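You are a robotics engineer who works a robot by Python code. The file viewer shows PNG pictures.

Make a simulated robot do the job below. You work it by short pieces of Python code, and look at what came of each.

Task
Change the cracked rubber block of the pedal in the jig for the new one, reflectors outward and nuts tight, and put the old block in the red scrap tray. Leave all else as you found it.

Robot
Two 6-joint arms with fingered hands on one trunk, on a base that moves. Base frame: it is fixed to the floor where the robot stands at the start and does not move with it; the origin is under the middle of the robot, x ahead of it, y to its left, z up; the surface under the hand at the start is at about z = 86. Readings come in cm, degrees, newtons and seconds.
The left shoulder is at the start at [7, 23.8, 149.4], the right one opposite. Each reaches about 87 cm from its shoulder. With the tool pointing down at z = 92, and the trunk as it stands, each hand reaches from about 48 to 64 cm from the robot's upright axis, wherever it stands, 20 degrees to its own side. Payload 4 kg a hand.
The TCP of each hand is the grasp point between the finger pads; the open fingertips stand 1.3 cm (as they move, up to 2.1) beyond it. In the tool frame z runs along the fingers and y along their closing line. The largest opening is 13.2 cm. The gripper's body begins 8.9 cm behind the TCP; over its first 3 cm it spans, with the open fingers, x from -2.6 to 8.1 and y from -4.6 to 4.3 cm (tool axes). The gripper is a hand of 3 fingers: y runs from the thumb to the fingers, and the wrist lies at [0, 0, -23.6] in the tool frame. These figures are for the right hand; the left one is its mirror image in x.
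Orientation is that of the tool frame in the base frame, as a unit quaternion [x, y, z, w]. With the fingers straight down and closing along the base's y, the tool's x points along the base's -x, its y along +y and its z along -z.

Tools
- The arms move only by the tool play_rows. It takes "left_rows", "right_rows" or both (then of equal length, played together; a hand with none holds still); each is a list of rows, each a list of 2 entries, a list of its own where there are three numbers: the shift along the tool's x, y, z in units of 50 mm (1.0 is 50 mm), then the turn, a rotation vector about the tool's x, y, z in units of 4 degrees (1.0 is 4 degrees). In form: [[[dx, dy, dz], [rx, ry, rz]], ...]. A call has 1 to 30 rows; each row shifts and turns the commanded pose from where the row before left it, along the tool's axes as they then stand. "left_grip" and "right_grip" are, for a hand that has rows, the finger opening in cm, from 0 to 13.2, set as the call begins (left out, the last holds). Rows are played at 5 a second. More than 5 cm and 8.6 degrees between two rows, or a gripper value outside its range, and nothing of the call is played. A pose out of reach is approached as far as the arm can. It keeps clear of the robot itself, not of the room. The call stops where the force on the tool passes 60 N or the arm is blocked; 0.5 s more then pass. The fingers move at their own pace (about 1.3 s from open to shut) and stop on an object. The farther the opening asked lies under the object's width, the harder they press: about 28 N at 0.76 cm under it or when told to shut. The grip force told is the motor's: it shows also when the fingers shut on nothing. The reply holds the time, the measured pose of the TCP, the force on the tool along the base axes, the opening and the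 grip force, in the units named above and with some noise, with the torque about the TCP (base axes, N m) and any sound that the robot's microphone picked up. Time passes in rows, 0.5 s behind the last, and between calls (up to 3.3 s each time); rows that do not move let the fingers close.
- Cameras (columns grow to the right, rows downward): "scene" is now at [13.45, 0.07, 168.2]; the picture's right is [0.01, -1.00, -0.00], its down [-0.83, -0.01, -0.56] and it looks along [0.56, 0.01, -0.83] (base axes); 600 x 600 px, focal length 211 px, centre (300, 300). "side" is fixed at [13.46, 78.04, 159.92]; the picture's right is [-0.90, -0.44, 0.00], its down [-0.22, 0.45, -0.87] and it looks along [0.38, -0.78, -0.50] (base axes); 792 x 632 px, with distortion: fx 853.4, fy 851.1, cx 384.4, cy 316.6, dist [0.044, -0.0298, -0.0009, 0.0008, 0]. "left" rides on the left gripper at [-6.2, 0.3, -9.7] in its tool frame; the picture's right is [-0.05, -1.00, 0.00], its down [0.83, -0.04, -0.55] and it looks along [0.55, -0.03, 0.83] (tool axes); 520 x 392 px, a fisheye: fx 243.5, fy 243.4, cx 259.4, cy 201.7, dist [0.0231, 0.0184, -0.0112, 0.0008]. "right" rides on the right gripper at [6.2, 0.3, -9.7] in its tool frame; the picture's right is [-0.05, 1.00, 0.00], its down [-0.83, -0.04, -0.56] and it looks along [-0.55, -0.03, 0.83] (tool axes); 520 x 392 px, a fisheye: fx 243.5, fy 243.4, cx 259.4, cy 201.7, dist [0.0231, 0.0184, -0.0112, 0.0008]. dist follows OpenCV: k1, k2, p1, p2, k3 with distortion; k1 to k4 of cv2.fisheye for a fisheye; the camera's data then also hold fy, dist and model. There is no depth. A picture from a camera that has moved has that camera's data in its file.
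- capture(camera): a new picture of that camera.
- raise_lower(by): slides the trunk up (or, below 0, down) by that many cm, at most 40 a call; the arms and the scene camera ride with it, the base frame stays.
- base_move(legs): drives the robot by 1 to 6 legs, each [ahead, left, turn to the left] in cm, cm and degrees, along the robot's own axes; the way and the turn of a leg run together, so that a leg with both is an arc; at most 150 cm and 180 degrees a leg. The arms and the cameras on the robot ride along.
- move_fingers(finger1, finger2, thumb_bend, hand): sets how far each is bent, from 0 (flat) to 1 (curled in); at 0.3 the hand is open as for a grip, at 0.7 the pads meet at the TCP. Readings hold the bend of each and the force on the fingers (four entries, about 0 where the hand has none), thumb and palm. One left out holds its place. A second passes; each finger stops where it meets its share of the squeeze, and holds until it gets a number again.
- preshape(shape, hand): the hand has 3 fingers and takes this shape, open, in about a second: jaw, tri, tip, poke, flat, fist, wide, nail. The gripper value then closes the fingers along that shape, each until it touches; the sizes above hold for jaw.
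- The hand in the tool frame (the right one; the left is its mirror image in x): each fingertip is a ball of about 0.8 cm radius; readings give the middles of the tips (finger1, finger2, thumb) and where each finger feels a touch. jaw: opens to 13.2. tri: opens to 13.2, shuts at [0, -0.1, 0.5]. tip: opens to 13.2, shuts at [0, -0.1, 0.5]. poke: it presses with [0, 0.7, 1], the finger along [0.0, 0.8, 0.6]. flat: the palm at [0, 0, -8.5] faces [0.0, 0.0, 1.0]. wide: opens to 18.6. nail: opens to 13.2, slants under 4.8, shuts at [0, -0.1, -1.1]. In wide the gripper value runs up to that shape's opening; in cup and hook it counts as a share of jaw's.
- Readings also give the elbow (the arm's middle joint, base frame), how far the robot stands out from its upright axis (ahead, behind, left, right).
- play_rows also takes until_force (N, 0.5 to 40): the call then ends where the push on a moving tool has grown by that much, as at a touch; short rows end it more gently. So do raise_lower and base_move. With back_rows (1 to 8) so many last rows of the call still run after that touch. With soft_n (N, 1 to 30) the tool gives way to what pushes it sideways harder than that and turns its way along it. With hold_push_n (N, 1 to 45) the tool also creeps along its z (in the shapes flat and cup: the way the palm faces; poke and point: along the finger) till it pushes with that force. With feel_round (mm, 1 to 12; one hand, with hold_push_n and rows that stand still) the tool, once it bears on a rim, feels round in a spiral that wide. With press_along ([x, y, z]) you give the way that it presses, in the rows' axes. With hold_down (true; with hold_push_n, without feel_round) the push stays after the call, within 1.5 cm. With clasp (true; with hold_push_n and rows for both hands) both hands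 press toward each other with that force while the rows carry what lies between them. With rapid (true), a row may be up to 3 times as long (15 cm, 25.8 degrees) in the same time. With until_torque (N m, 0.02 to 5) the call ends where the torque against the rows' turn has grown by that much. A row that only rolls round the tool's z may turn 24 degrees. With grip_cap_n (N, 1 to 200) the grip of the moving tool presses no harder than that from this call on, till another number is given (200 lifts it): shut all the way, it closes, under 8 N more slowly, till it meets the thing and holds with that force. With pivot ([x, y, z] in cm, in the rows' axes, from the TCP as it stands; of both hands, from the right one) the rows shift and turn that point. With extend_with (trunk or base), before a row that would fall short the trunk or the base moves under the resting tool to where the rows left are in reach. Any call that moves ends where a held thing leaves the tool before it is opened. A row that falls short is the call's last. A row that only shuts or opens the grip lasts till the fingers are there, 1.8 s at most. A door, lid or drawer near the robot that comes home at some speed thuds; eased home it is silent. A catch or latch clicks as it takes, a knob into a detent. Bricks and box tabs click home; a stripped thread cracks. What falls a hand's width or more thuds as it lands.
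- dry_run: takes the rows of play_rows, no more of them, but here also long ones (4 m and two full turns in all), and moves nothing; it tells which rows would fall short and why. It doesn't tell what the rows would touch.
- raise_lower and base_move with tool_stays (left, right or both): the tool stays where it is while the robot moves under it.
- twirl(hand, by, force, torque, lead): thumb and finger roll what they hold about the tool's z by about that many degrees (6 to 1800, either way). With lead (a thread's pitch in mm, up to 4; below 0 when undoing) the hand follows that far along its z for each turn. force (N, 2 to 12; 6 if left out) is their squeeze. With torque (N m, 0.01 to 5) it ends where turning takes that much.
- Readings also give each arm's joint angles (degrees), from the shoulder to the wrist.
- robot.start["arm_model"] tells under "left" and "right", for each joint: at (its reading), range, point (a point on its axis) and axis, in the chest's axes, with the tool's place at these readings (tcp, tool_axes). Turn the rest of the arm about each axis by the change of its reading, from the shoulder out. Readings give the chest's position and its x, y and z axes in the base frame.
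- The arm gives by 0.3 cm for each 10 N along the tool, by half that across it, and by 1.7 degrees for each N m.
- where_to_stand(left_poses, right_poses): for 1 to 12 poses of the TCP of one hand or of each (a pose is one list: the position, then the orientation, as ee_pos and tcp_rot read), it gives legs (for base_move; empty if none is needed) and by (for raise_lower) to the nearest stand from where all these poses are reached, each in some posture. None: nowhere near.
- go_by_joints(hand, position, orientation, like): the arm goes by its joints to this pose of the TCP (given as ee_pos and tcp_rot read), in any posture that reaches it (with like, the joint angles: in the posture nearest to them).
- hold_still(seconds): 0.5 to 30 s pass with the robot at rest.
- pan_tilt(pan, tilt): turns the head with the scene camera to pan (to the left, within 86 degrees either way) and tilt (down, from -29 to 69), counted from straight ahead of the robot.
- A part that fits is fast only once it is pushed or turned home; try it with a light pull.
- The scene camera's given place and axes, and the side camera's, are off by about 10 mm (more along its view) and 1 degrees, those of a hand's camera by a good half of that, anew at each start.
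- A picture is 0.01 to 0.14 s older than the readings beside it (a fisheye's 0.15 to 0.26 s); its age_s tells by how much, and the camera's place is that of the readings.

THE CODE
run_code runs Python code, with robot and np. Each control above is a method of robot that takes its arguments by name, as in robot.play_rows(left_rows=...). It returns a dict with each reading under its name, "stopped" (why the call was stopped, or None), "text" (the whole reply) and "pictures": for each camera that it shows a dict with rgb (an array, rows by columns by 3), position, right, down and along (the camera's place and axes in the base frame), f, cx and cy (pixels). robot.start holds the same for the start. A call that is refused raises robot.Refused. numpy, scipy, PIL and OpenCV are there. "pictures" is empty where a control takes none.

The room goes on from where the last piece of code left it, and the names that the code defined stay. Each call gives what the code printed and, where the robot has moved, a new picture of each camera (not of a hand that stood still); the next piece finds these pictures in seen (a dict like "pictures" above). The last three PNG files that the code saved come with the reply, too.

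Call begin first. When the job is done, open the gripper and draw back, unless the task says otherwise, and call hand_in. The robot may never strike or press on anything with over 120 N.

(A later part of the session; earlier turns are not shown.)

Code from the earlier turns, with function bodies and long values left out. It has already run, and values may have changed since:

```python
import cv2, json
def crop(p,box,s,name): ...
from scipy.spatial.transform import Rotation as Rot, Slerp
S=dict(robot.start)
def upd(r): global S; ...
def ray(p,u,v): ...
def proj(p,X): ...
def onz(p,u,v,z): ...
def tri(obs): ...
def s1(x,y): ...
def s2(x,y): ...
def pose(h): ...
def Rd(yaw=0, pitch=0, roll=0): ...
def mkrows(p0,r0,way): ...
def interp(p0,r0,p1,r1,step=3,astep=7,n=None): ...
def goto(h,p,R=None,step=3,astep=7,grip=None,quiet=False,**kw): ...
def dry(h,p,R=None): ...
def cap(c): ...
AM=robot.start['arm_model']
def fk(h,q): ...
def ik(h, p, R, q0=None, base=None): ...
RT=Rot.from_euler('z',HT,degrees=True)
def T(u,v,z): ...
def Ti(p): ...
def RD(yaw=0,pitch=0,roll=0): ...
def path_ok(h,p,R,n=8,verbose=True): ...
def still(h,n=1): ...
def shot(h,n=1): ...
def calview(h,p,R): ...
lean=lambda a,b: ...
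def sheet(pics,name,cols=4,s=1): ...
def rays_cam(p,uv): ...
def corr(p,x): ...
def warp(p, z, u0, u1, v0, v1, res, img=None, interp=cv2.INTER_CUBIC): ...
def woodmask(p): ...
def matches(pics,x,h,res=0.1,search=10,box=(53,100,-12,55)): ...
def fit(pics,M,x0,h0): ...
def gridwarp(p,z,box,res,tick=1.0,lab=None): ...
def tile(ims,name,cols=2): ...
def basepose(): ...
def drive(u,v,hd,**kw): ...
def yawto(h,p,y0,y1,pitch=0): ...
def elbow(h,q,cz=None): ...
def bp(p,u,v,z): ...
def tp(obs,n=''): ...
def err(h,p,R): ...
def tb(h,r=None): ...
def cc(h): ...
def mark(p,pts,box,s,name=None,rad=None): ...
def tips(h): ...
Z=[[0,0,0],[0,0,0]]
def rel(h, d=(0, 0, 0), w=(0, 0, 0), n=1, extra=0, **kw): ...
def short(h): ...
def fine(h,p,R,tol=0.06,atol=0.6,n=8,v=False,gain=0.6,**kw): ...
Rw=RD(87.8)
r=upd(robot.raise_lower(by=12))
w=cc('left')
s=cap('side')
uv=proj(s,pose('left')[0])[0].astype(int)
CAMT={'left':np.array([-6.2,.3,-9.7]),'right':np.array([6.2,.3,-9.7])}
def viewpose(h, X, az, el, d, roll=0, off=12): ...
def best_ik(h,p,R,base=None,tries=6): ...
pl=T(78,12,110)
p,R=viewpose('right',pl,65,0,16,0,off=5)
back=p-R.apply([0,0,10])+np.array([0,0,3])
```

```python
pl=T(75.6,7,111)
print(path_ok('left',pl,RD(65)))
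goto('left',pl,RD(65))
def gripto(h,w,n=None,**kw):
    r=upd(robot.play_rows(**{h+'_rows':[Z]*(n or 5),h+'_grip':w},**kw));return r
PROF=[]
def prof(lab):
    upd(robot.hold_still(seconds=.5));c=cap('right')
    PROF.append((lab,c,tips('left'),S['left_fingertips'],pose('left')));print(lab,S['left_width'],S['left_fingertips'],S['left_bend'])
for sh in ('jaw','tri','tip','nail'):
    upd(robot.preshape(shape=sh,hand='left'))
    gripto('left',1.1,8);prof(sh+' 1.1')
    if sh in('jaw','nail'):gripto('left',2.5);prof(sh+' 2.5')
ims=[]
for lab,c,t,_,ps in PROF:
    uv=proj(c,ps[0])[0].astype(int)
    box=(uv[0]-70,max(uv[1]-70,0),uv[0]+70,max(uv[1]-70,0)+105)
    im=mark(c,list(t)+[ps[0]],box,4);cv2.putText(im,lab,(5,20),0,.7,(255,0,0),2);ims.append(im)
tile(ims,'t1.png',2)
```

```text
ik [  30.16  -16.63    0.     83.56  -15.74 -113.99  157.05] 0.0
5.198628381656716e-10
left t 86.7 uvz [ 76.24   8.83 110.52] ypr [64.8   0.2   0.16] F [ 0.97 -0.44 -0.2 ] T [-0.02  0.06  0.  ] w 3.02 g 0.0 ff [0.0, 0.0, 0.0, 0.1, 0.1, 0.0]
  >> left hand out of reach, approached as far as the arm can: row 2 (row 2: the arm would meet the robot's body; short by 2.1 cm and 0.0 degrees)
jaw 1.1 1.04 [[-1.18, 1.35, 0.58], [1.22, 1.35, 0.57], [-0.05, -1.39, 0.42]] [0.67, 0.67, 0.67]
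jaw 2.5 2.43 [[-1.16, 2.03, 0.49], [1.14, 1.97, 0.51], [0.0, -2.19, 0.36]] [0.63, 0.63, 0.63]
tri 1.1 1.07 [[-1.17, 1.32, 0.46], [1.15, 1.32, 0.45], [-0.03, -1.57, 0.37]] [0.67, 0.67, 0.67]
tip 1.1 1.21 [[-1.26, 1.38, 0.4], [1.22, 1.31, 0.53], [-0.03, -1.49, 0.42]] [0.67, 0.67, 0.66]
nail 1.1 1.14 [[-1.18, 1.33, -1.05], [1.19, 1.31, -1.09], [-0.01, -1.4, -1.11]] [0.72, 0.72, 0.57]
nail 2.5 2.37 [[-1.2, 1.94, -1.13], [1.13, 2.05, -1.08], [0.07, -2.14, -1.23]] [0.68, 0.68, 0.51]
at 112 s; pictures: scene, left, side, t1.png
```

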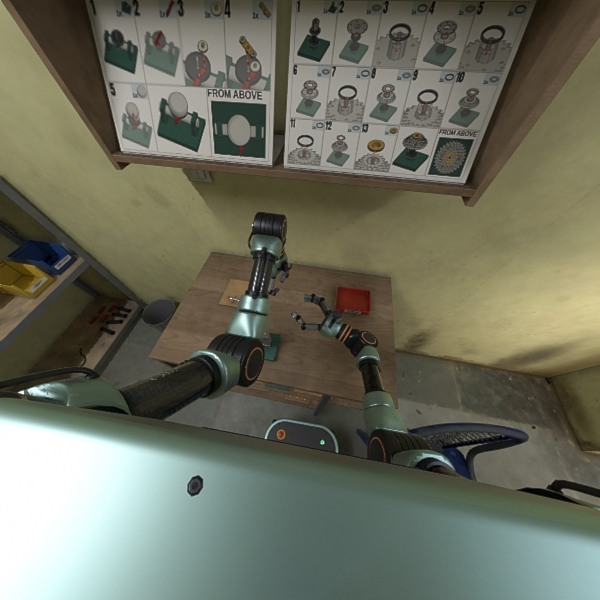

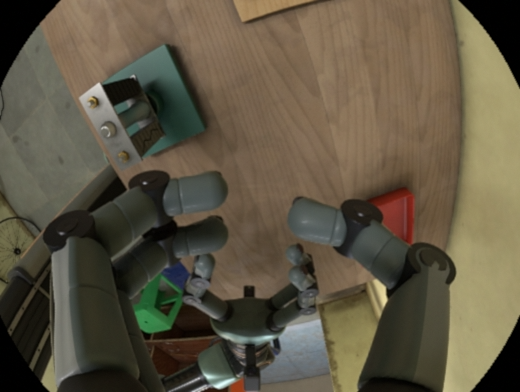

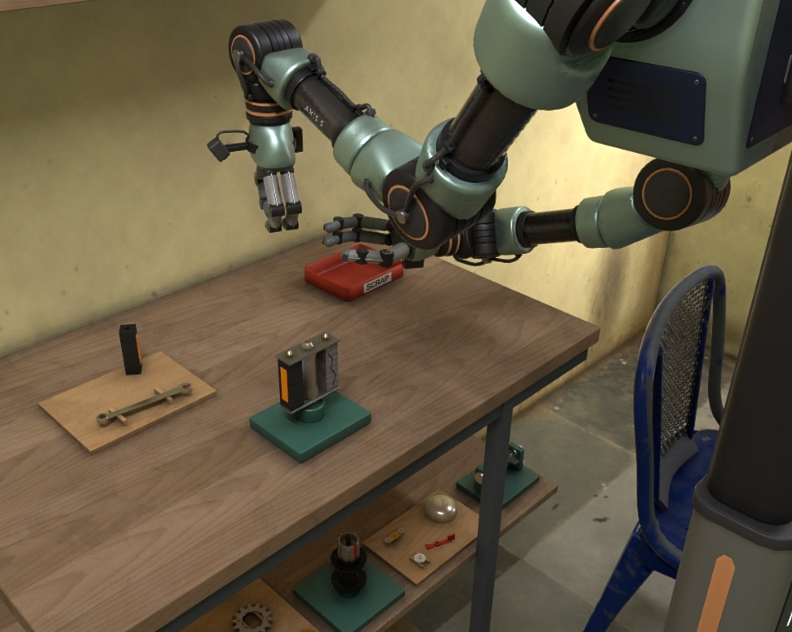

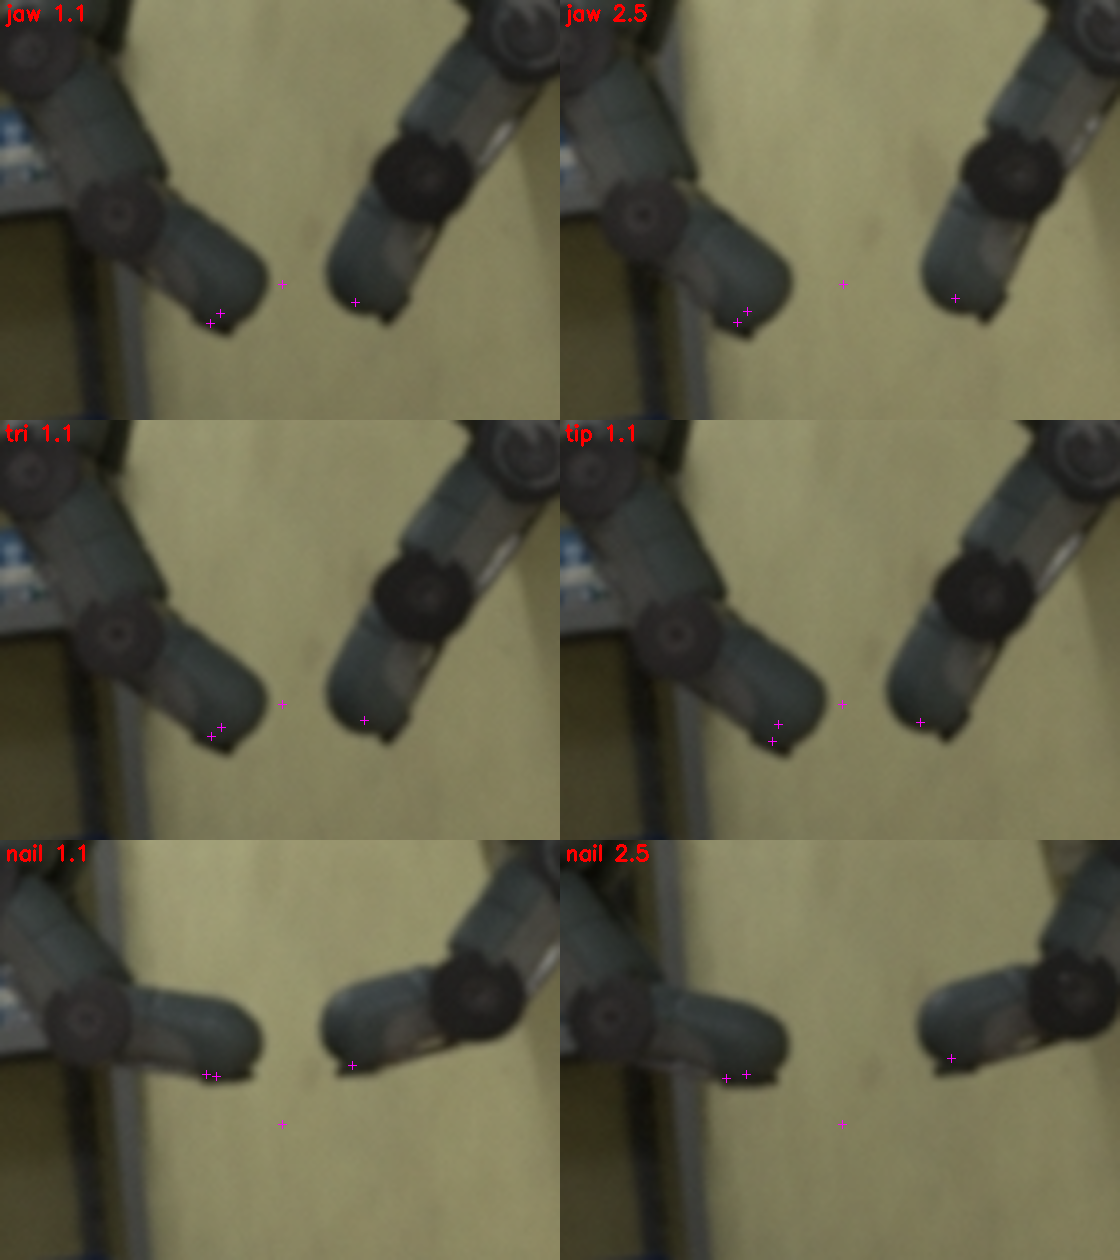

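```python
p,R=pose('right')
RIDLE=R
goto('right',T(70,-14,114),R)
goto('left',T(82.3,29,106),RD(82))
r=upd(robot.raise_lower(by=-12));tb('left',r)
goto('left',T(82.3,29,91),RD(84))
upd(robot.hold_still(seconds=.5))
w=cc('left')
tile([gridwarp(w,88.3,(79,86,21,39),0.015)],'t2.png',1)
```

```text
right t 114.2 uvz [ 69.91 -14.32 114.09] ypr [  66.76  -84.96 -178.28] F [0.45 0.24 1.  ] T [-0.05  0.03  0.04] w 5.94 g 0.1 ff [0.0, 0.0, 0.0, 0.0, 0.0, 0.1]
left t 116.4 uvz [ 82.75  28.84 106.13] ypr [81.68 -0.    0.  ] F [ 0.26 -0.86  0.3 ] T [ 0.02 -0.03 -0.02] w 2.37 g 0.1 ff [0.1, 0.0, 0.0, 0.0, 0.0, 0.0]
left t 118.5 uvz [82.6  28.91 94.03] ypr [81.68  0.1  -0.06] F [-0.24  0.45 -0.1 ] T [ 0.03 -0.    0.  ] w 2.37 g 0.1 ff [0.1, 0.0, 0.0, 0.0, 0.0, 0.1]
left t 119.3 uvz [82.59 29.   90.97] ypr [84.    0.03  0.25] F [-0.09 -1.07  0.2 ] T [-0.02  0.    0.  ] w 2.37 g 0.2 ff [0.1, 0.0, 0.1, 0.0, 0.1, 0.1]
at 120 s; pictures: scene, right, left, side, t2.png
```

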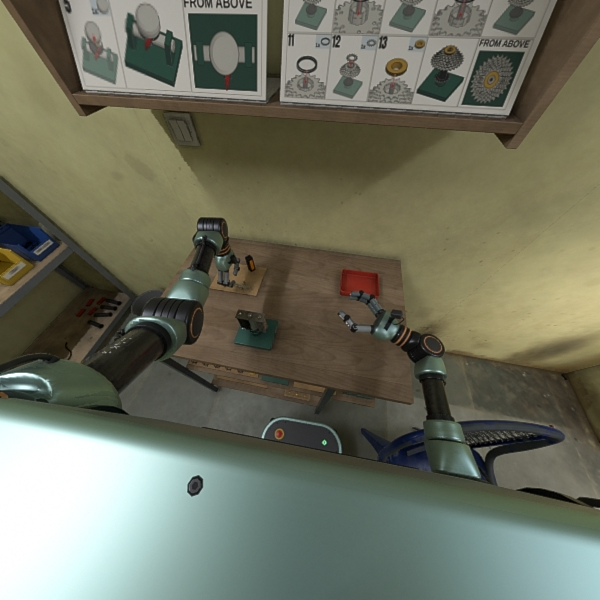

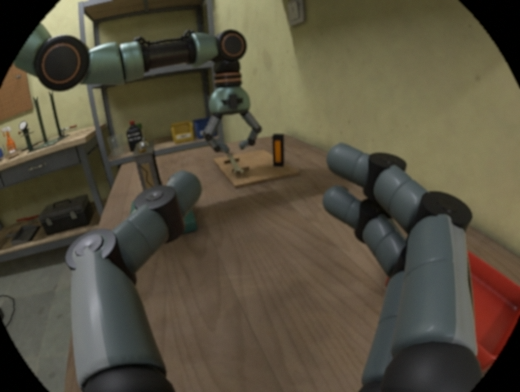

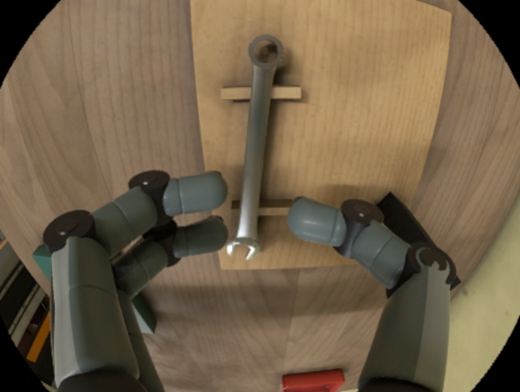

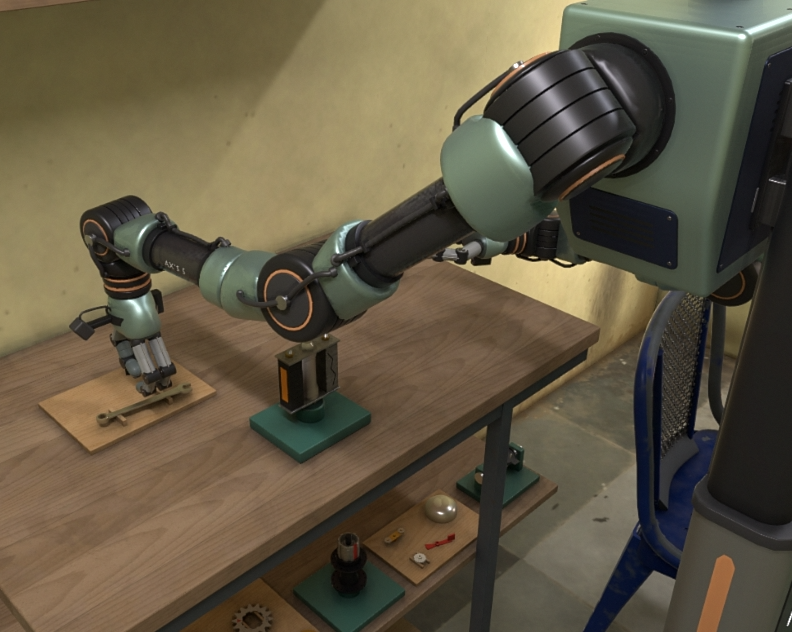

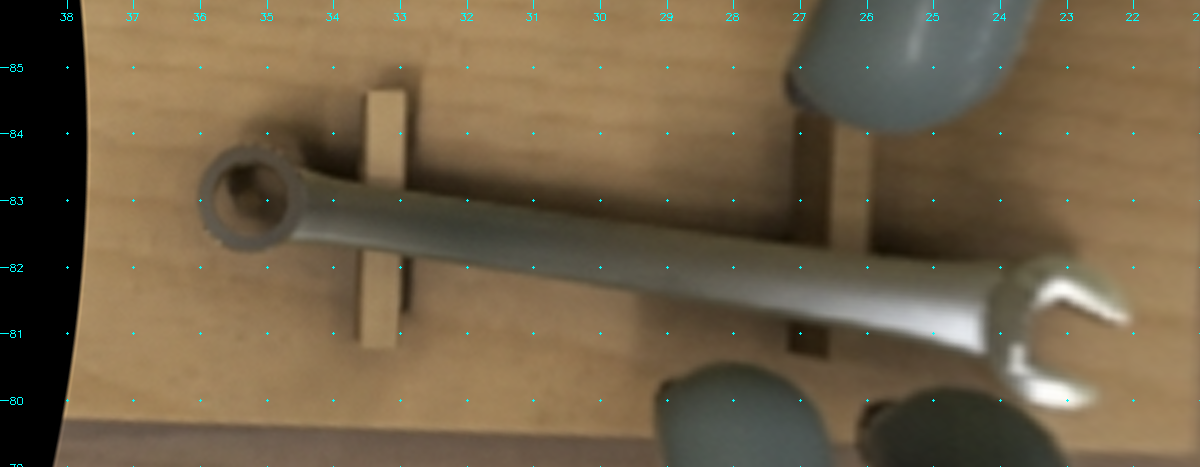

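```python
def meanF(h,s=0.5):
    r=upd(robot.hold_still(seconds=s));
    return Ti(np.array(r.get(h+'_mean force',r[h+'_contact_force'])))
def touch(h,dmax,f=1.5,step=0.1,d=(0,0,-1)):
    n=int(round(dmax/step))
    r=rel(h,np.array(d)*dmax,n=n,until_force=f);
    print('touch',Ti(pose(h)[0]),'F',meanF(h),r['stopped']);return r
Rw=RD(81.5);pw=T(82.1,28.9,89.0)
gripto('left',0.5)
goto('left',pw,Rw);print(fine('left',pw,Rw,tol=0.1))
print(S['left_fingertips'],S['left_width'])
touch('left',1.6,1.5,0.08)
print(S.get('left_touch'),S['left_finger forces'])
rel('left',(0,0,1))
gripto('left',2.4)
touch('left',2.9,2,0.1)
print(S.get('left_touch'),S['left_finger forces'],S['left_fingertips'])
```

```text
left t 122.5 uvz [81.99 28.96 88.97] ypr [81.42  0.09  0.35] F [0.83 0.36 0.5 ] T [-0.04 -0.02  0.04] w 0.55 g 0.1 ff [0.0, 0.1, 0.0, 0.0, 0.0, 0.1]
[0.06 0.37]
[[-1.22, 1.04, -1.05], [1.16, 1.15, -1.1], [-0.04, -1.17, -1.23]] 0.55
touch [82.15 28.98 87.77] F [-0.22 -0.03  1.7 ] stopped in row 19 (left hand): the force on the tool changed by as much as was asked; the commanded pose now lies on the row's line, as far along as the tool got
[None, [1.58, 0.5, -0.33], None] [0.0, 1.7, 0.0, 0.0, 0.2, 0.0]
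touch [82.19 28.68 86.62] F [-0.46 -0.15  1.08] stopped in row 24 (left hand): the force on the tool changed by as much as was asked; the commanded pose now lies on the row's line, as far along as the tool got
[None, None, [0.0, -2.05, -0.33]] [0.0, 0.0, 0.1, 0.1, 1.0, 0.0] [[-1.24, 1.99, -1.06], [1.21, 2.01, -1.06], [-0.04, -2.07, -1.2]]
at 137 s; pictures: scene, left, side
```

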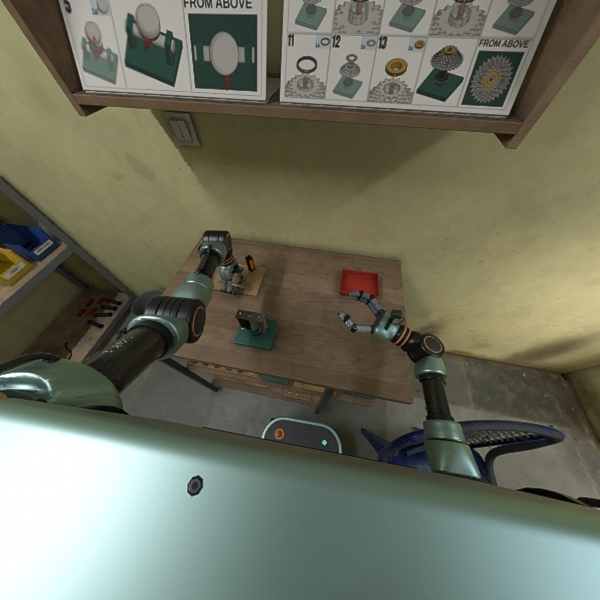

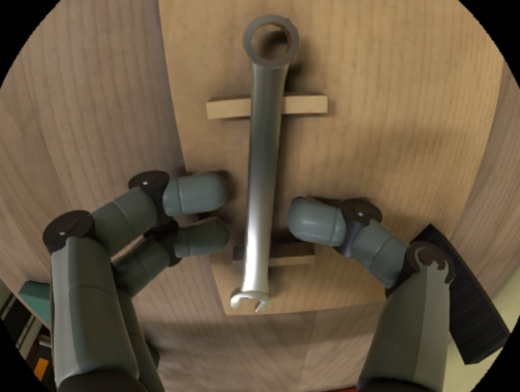

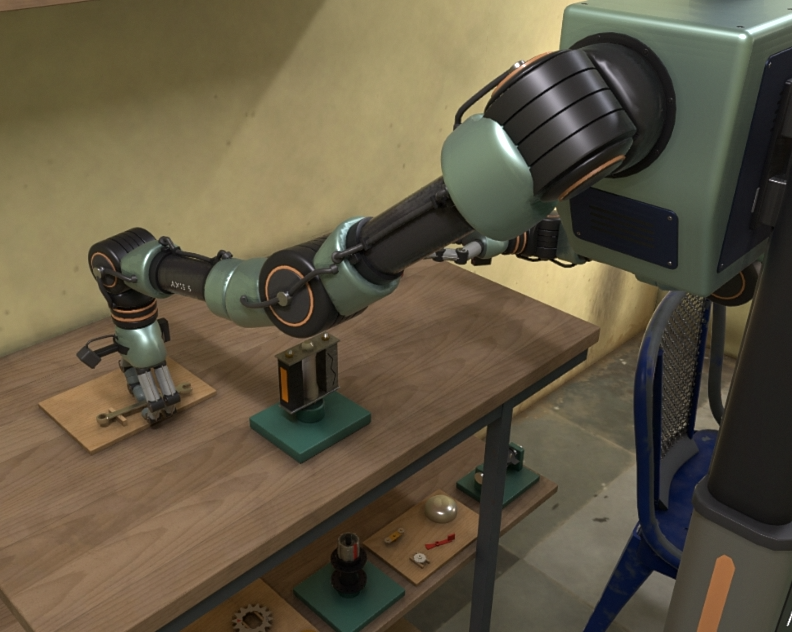

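```python
pw=T(82.1,28.9,87.35)
rel('left',(0,0.1,0.7),n=3)
print(fine('left',pw,Rw,tol=0.06));tb('left')
w0=cc('left')
r=gripto('left',0,8,grip_cap_n=7);tb('left',r);print(S['left_fingertips'])
w1=cc('left')
r=rel('left',(0,0,0.4),n=3,extra=5);tb('left',r)
w2=cc('left')
tile([mark(w,[],(190,0,340,320),3) for w in (w0,w1,w2)],'t1.png',3)
```

```text
[0.15 0.37]
left t 141.7 uvz [82.22 28.89 87.44] ypr [81.42  0.09  0.35] F [-0.03  0.1   0.7 ] T [0.   0.   0.05] w 2.41 g 0.0 ff [0.1, 0.0, 0.1, 0.1, 0.0, 0.0]
left t 144.5 uvz [82.23 28.82 87.52] ypr [81.42  0.18  0.29] F [-0.18  0.26  2.8 ] T [0.02 0.01 0.03] w 0.54 g 5.0 ff [2.5, 2.4, 0.0, 0.0, 4.8, 0.0]
  >> left_mean force: [-0.38, 0.04, 1.66]
  >> left_touch: [[-1.25, 0.32, -0.68], [1.16, 0.46, -0.59], [0.07, -0.75, -0.59]]
  >> right_mean force: [-0.12, -0.2, -0.01]
[[-1.2, 0.9, -1.04], [1.16, 0.95, -1.15], [0.01, -1.31, -1.26]]
left t 146.2 uvz [82.23 28.76 87.78] ypr [81.42  0.09  0.35] F [0.05 0.54 0.2 ] T [-0.03 -0.01 -0.03] w 0.48 g 5.1 ff [2.3, 2.1, 0.1, 0.0, 4.5, 0.0]
  >> left_mean force: [-0.16, -0.01, -0.26]
  >> left_touch: [[-1.37, 0.47, -0.52], [1.3, 0.27, -0.52], [0.16, -0.7, -0.46]]
  >> right_mean force: [0.08, -0.26, -0.05]
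at 146 s; pictures: scene, left, side, t1.png
```

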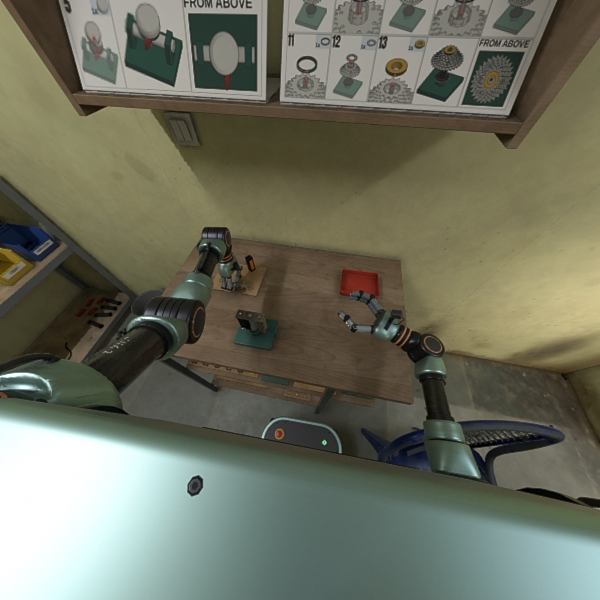

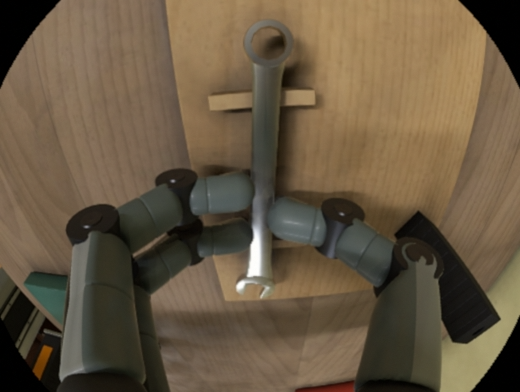

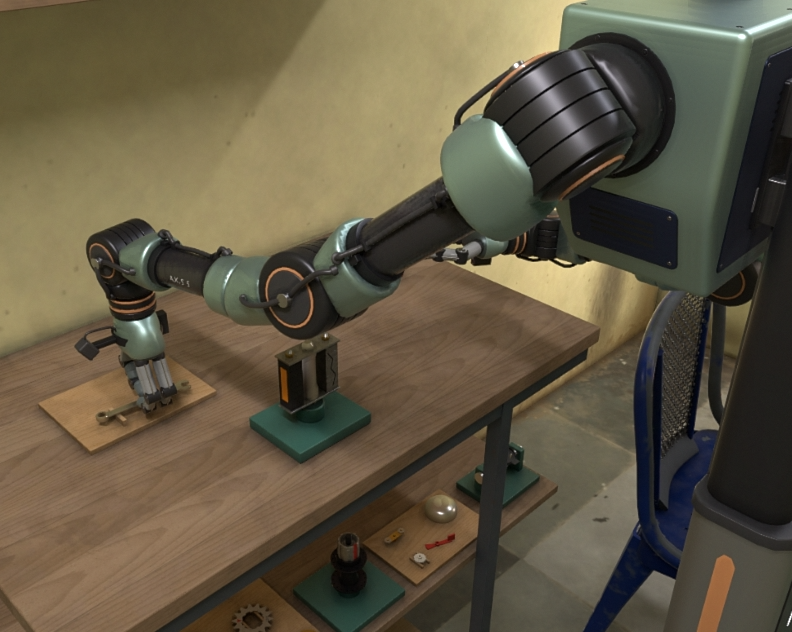

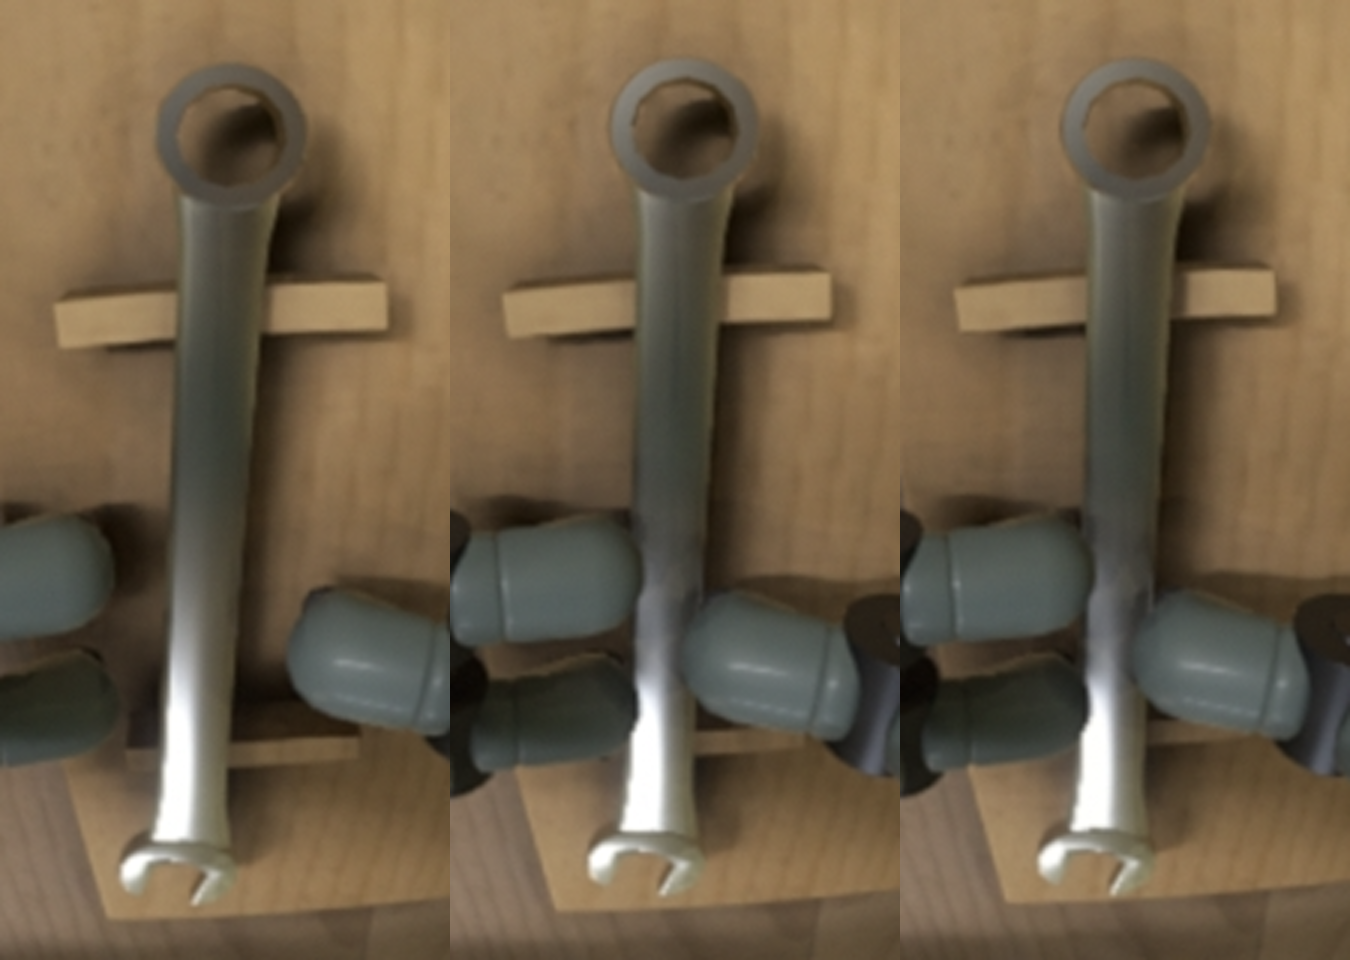

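```python
ws=[]
for c in (10,16,24):
    r=gripto('left',0,8,grip_cap_n=c);tb('left',r);print(S['left_fingertips']);ws.append(cc('left'))
    if r['stopped'] or S['left_width']<0.1:break
tile([mark(w,[],(190,0,340,320),3) for w in ws],'t1.png',3)
```

```text
left t 147.9 uvz [82.2  28.74 87.86] ypr [81.42  0.18  0.29] F [-0.91 -0.8   0.9 ] T [-0.06 -0.05 -0.02] w 0.19 g 10.2 ff [5.3, 4.9, 0.1, 0.0, 9.5, 0.0]
  >> left_mean force: [0.12, -0.08, 0.53]
  >> left_touch: [[-1.28, 0.09, -0.79], [1.15, 0.06, -0.85], [-0.12, -0.67, -0.36]]
  >> right_mean force: [0.02, -0.03, -0.02]
[[-1.14, 0.7, -1.21], [1.17, 0.69, -1.19], [0.04, -1.34, -1.14]]
left t 149.7 uvz [82.19 28.74 87.88] ypr [81.42  0.03  0.26] F [-0.68  0.52  2.3 ] T [-0.04 -0.   -0.01] w 0.09 g 15.9 ff [8.4, 8.2, 0.0, 0.1, 16.6, 0.1]
  >> left_mean force: [-0.16, -0.1, 1.97]
  >> left_touch: [[-1.33, 0.12, -0.71], [1.01, 0.09, -0.79], [-0.13, -0.83, -0.22]]
  >> right_mean force: [0.08, 0.13, 0.04]
[[-1.14, 0.7, -1.21], [1.17, 0.69, -1.19], [0.04, -1.34, -1.14]]
at 150 s; pictures: scene, left, side, t1.png
```

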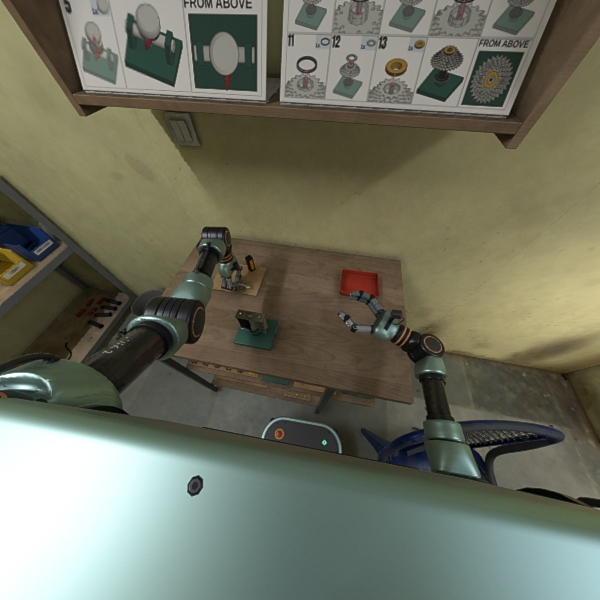

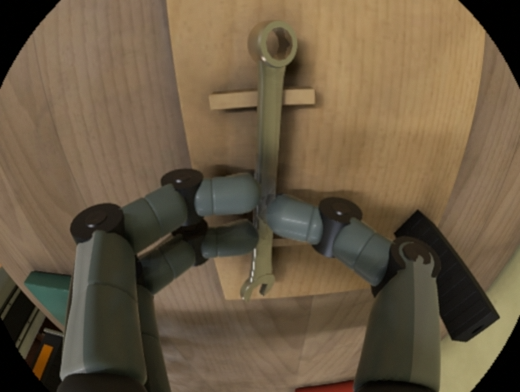

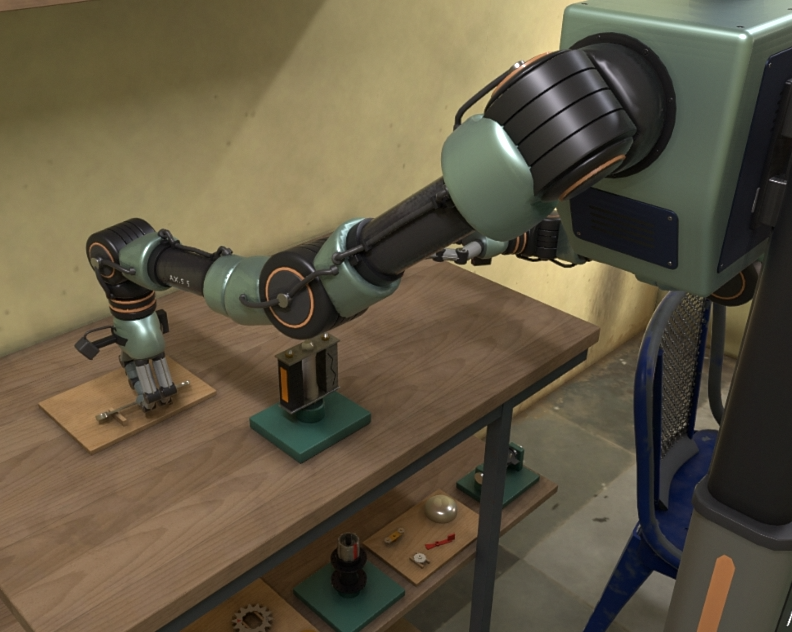

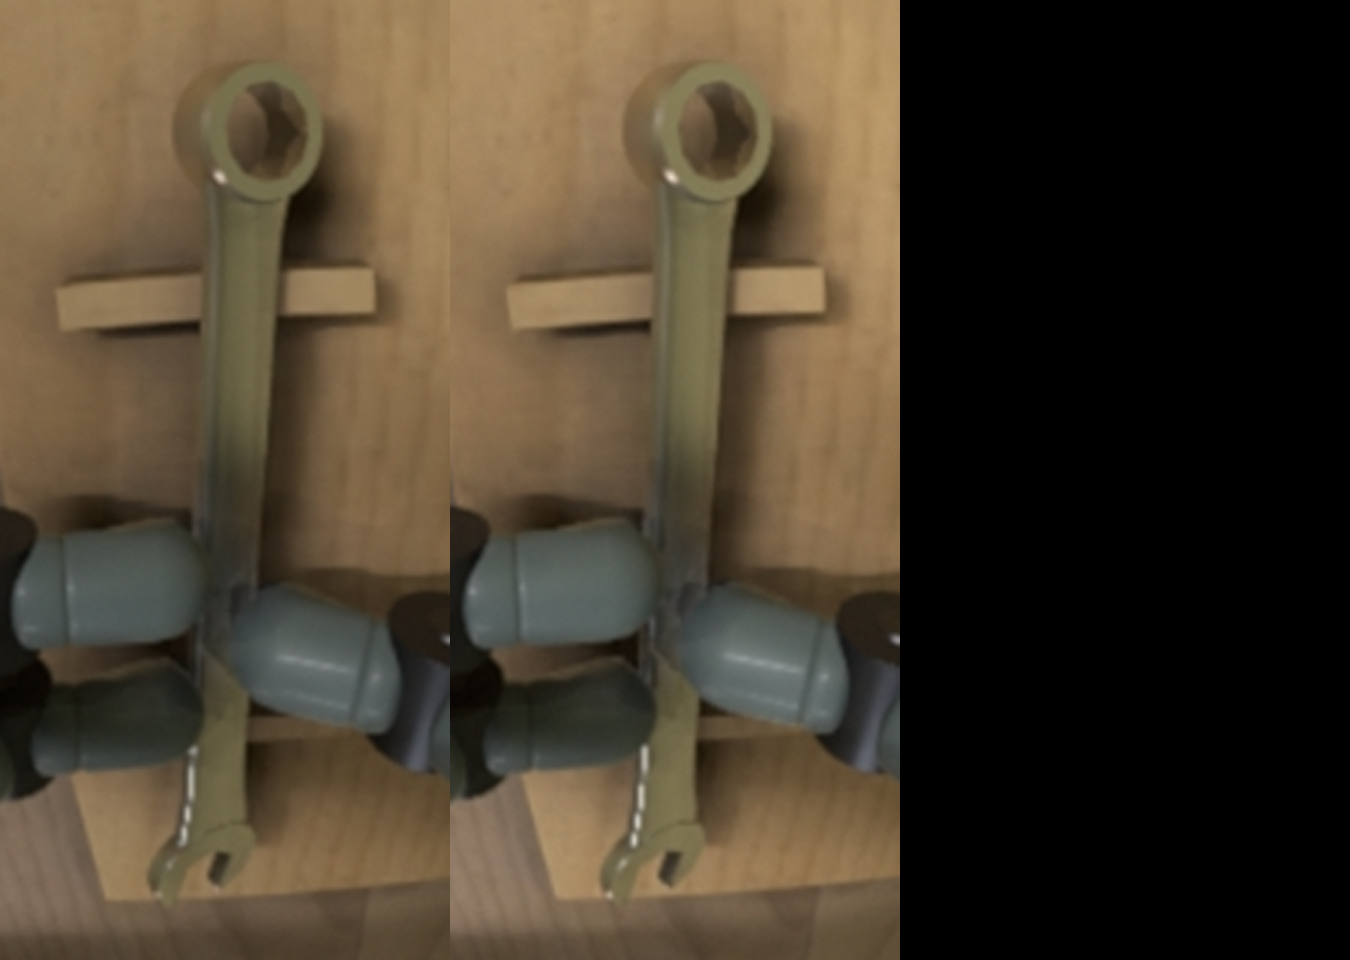

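```python
r=gripto('left',0,4,grip_cap_n=3);tb('left',r)
r=gripto('left',0.9,5);tb('left',r)
r=gripto('left',2.6,5);tb('left',r)
rel('left',(0,0,3),n=4)
upd(robot.hold_still(seconds=.5))
w=cc('left')
tile([gridwarp(w,88.3,(79,86,21,39),0.015)],'t2.png',1)
```

```text
left t 150.9 uvz [82.27 28.76 87.77] ypr [81.42  0.09  0.35] F [ 0.66 -0.11 -0.1 ] T [-0.01 -0.03  0.01] w 0.29 g 3.5 ff [2.9, 3.1, 0.0, 0.1, 3.4, 0.0]
  >> left_mean force: [0.09, -0.18, 0.48]
  >> left_touch: [[-1.32, 0.54, -0.25], [1.26, 0.43, -0.29], [0.14, -0.61, -0.41]]
  >> right_mean force: [-0.08, -0.06, 0.02]
left t 152.5 uvz [82.28 28.75 87.79] ypr [81.42  0.09  0.35] F [ 0.54 -0.05 -0.9 ] T [0.   0.   0.01] w 0.94 g 0.1 ff [0.0, 0.0, 0.0, 0.1, 0.0, 0.0]
  >> left_mean force: [0.03, 0.02, -0.07]
  >> right_mean force: [-0.06, 0.07, -0.05]
left t 154.3 uvz [82.28 28.75 87.8 ] ypr [81.42  0.09  0.35] F [ 0.23 -0.77  0.  ] T [-0.03 -0.02  0.03] w 2.36 g 0.1 ff [0.0, 0.0, 0.0, 0.0, 0.1, 0.0]
  >> left_mean force: [0.32, -0.12, -0.01]
  >> right_mean force: [-0.28, 0.14, 0.01]
at 156 s; pictures: scene, left, side, t2.png
```

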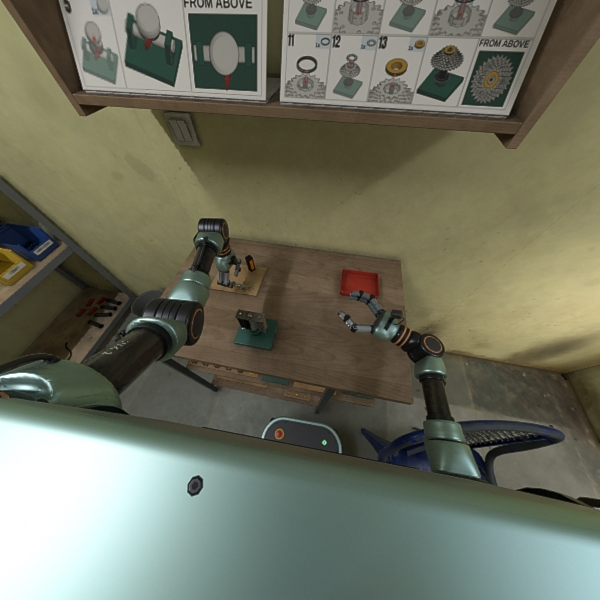

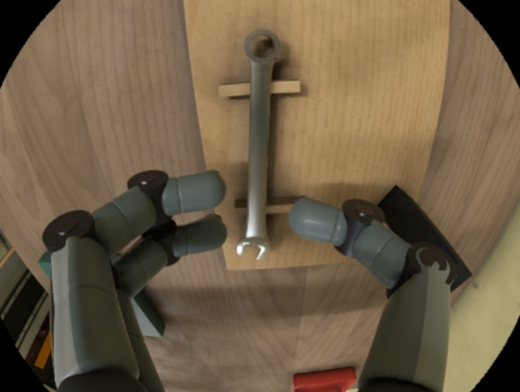

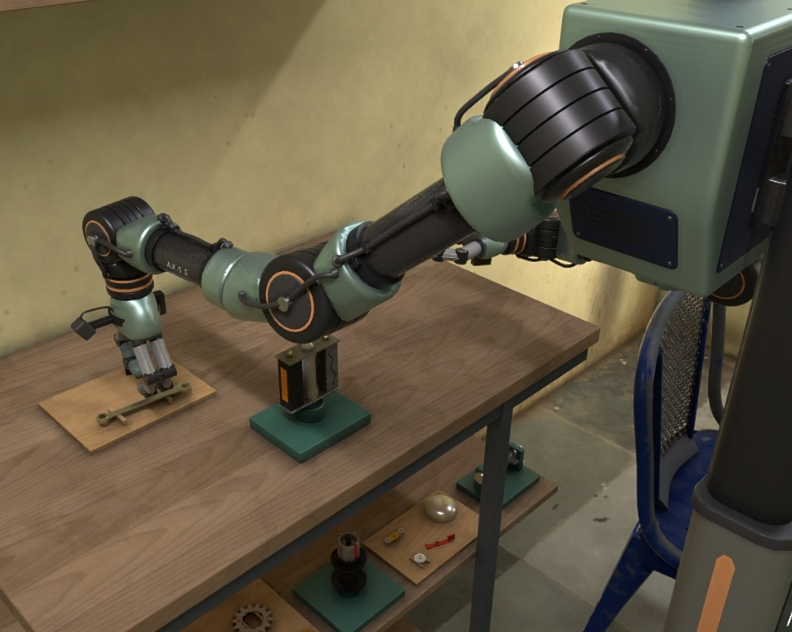

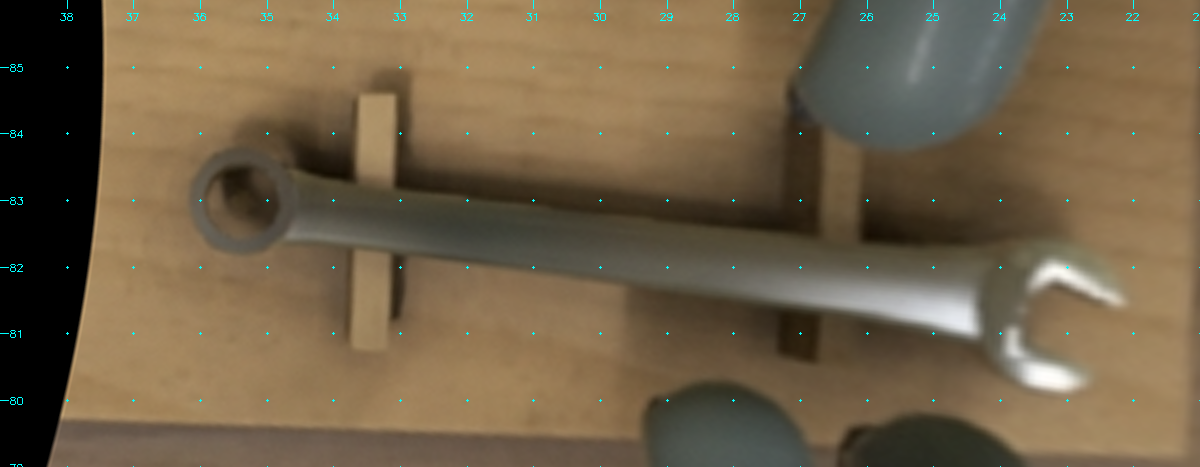

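```python
Rw=RD(83.4,0,0)
Rw=Rw*Rot.from_euler('x',-2.5,degrees=True)
print([Ti(Rw.apply(t)) for t in ([0,1.1,-1.08],[0,-1.2,-1.22])])
pw=T(82.37,30.5,87.15)
goto('left',pw+[0,0,2],Rw);print(fine('left',pw+[0,0,2],Rw,tol=0.12))
r=goto('left',pw,Rw,step=0.4,until_force=2)
print(fine('left',pw,Rw,tol=0.1,n=4));tb('left')
r=gripto('left',0,9,grip_cap_n=5);tb('left',r);print(S['left_fingertips'])
w1=cc('left')
r=rel('left',(0,0,0.4),n=3,extra=5);tb('left',r)
w2=cc('left')
r=upd(robot.hold_still(seconds=10));tb('left',r)
w3=cc('left')
tile([mark(w,[],(190,20,340,340),3) for w in (w1,w2,w3)],'t1.png',3)
```

```text
[array([-1.04,  0.12,  1.13]), array([ 1.24, -0.14,  1.17])]
left t 157.4 uvz [82.38 30.38 89.1 ] ypr [83.59 -0.01  2.07] F [-1.07  0.09  0.1 ] T [-0.02  0.02  0.  ] w 2.36 g 0.1 ff [0.0, 0.0, 0.0, 0.0, 0.0, 0.1]
[0.04 0.15]
left t 160.4 uvz [82.37 30.6  87.09] ypr [83.49  0.01  2.73] F [-0.25  0.13 -0.5 ] T [ 0.01 -0.01 -0.01] w 2.36 g 0.1 ff [0.0, 0.1, 0.0, 0.1, 0.0, 0.0]
[0.09 0.25]
left t 160.9 uvz [82.45 30.5  87.19] ypr [83.49 -0.21  2.61] F [-0.33  0.74 -0.3 ] T [0.01 0.01 0.05] w 2.36 g 0.1 ff [0.0, 0.1, 0.0, 0.1, 0.0, 0.0]
left t 163.5 uvz [82.43 30.49 87.2 ] ypr [83.49 -0.21  2.61] F [0.32 0.31 0.2 ] T [ 0.01  0.   -0.02] w 0.6 g 4.9 ff [2.2, 2.3, 0.0, 0.0, 4.5, 0.0]
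  >> left_mean force: [-0.03, -0.04, 0.25]
  >> left_touch: [[-1.19, 0.35, -0.99], [1.07, 0.29, -1.05], [-0.01, -0.78, -1.04]]
  >> right_mean force: [-0.03, -0.12, 0.15]
[[-1.2, 0.93, -1.09], [1.27, 1.01, -0.95], [0.03, -1.36, -1.19]]
left t 165.2 uvz [82.42 30.42 87.57] ypr [83.49 -0.21  2.61] F [ 0.6   0.08 -0.1 ] T [0.04 0.01 0.  ] w 0.57 g 4.8 ff [2.1, 2.1, 0.1, 0.1, 3.9, 0.0]
  >> left_mean force: [0.09, -0.12, -0.32]
  >> left_touch: [[-1.24, 0.45, -1.0], [1.18, 0.29, -0.89], [-0.07, -0.81, -0.92]]
  >> right_mean force: [-0.2, 0.18, 0.38]
left t 175.2 uvz [82.47 30.4  87.77] ypr [83.49 -0.21  2.61] F [0.18 0.79 1.1 ] T [-0.01 -0.04  0.  ] w 0.34 g 4.7 ff [2.0, 1.9, 0.0, 0.0, 4.4, 0.1]
  >> left_mean force: [0.29, 0.0, 0.76]
  >> left_touch: [[-1.13, 0.21, -0.9], [1.14, 0.22, -0.77], [0.04, -0.69, -0.41]]
  >> right_mean force: [0.01, -0.04, -0.07]
at 175 s; pictures: scene, left, side, t1.png
```

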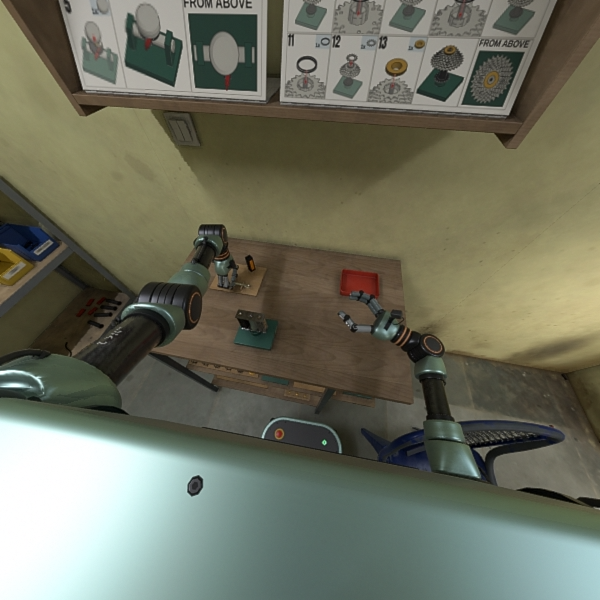

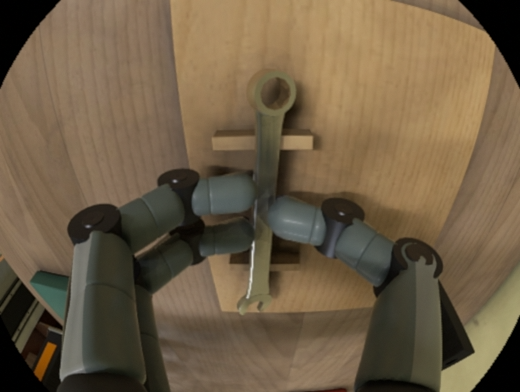

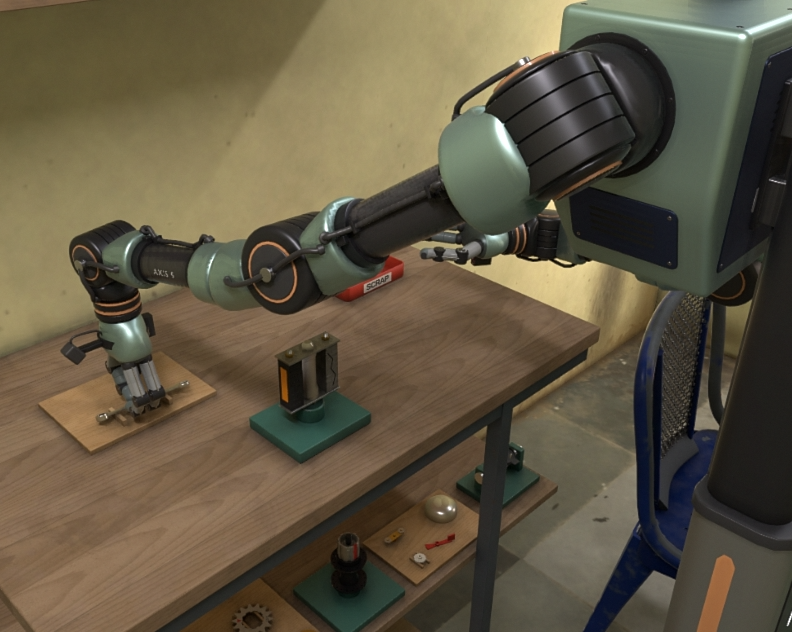

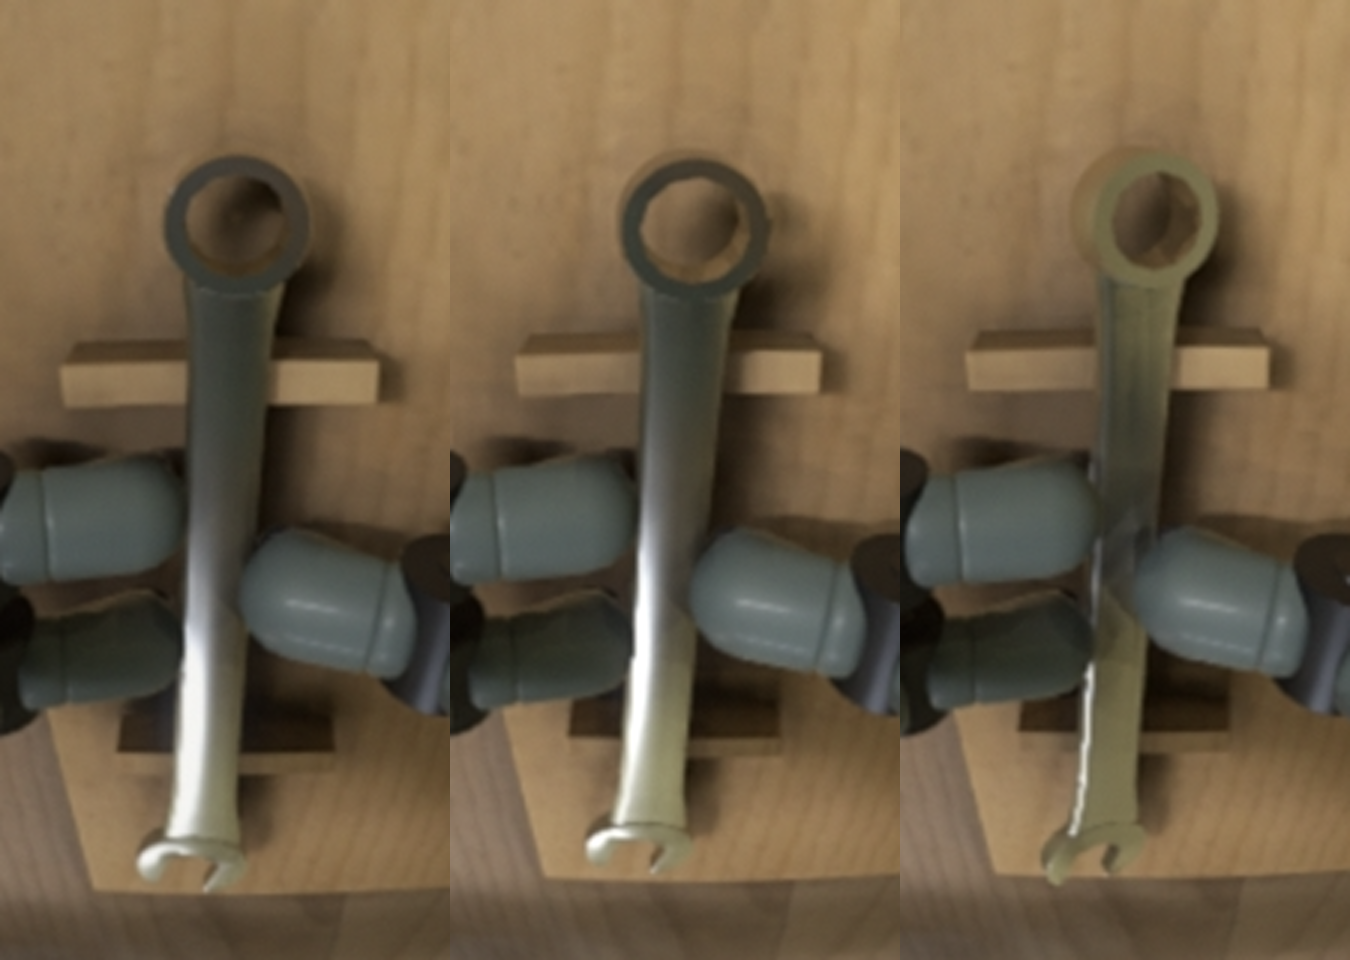

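```python
ws=[]
r=rel('left',(0,0,0.5),n=3,extra=4);tb('left',r);ws.append(cc('left'))
for i in range(2):
    r=upd(robot.hold_still(seconds=12));tb('left',r);ws.append(cc('left'))
tile([mark(w,[],(190,20,340,340),3) for w in ws],'t1.png',3)
```

```text
left t 176.7 uvz [82.42 30.53 88.12] ypr [83.49 -0.21  2.61] F [-0.11 -0.66  0.4 ] T [0.   0.02 0.03] w 0.33 g 4.8 ff [1.7, 1.7, 0.0, 0.1, 3.7, 0.0]
  >> left_mean force: [-0.05, 0.27, -0.28]
  >> left_touch: [[-1.18, 0.15, -0.97], [1.13, 0.22, -0.75], [0.11, -0.83, -0.28]]
  >> right_mean force: [-0.06, -0.05, 0.0]
left t 188.7 uvz [82.43 30.52 88.12] ypr [83.49 -0.21  2.61] F [ 0.84  0.67 -0.2 ] T [ 0.01 -0.02  0.  ] w 0.31 g 4.9 ff [2.0, 1.9, 0.0, 0.1, 4.2, 0.0]
  >> left_mean force: [0.01, 0.01, -0.42]
  >> left_touch: [[-1.12, 0.24, -0.87], [1.14, 0.34, -0.73], [0.06, -0.67, -0.32]]
  >> right_mean force: [-0.03, -0.09, 0.01]
left t 200.7 uvz [82.43 30.52 88.12] ypr [83.49 -0.21  2.61] F [ 0.79 -0.18 -0.6 ] T [0.05 0.01 0.  ] w 0.31 g 5.1 ff [2.0, 2.0, 0.0, 0.0, 4.2, 0.0]
  >> left_mean force: [0.04, 0.03, -0.38]
  >> left_touch: [[-1.22, 0.19, -0.91], [1.09, 0.26, -0.72], [0.07, -0.66, -0.28]]
  >> right_mean force: [0.01, 0.05, 0.06]
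at 201 s; pictures: scene, left, side, t1.png
```

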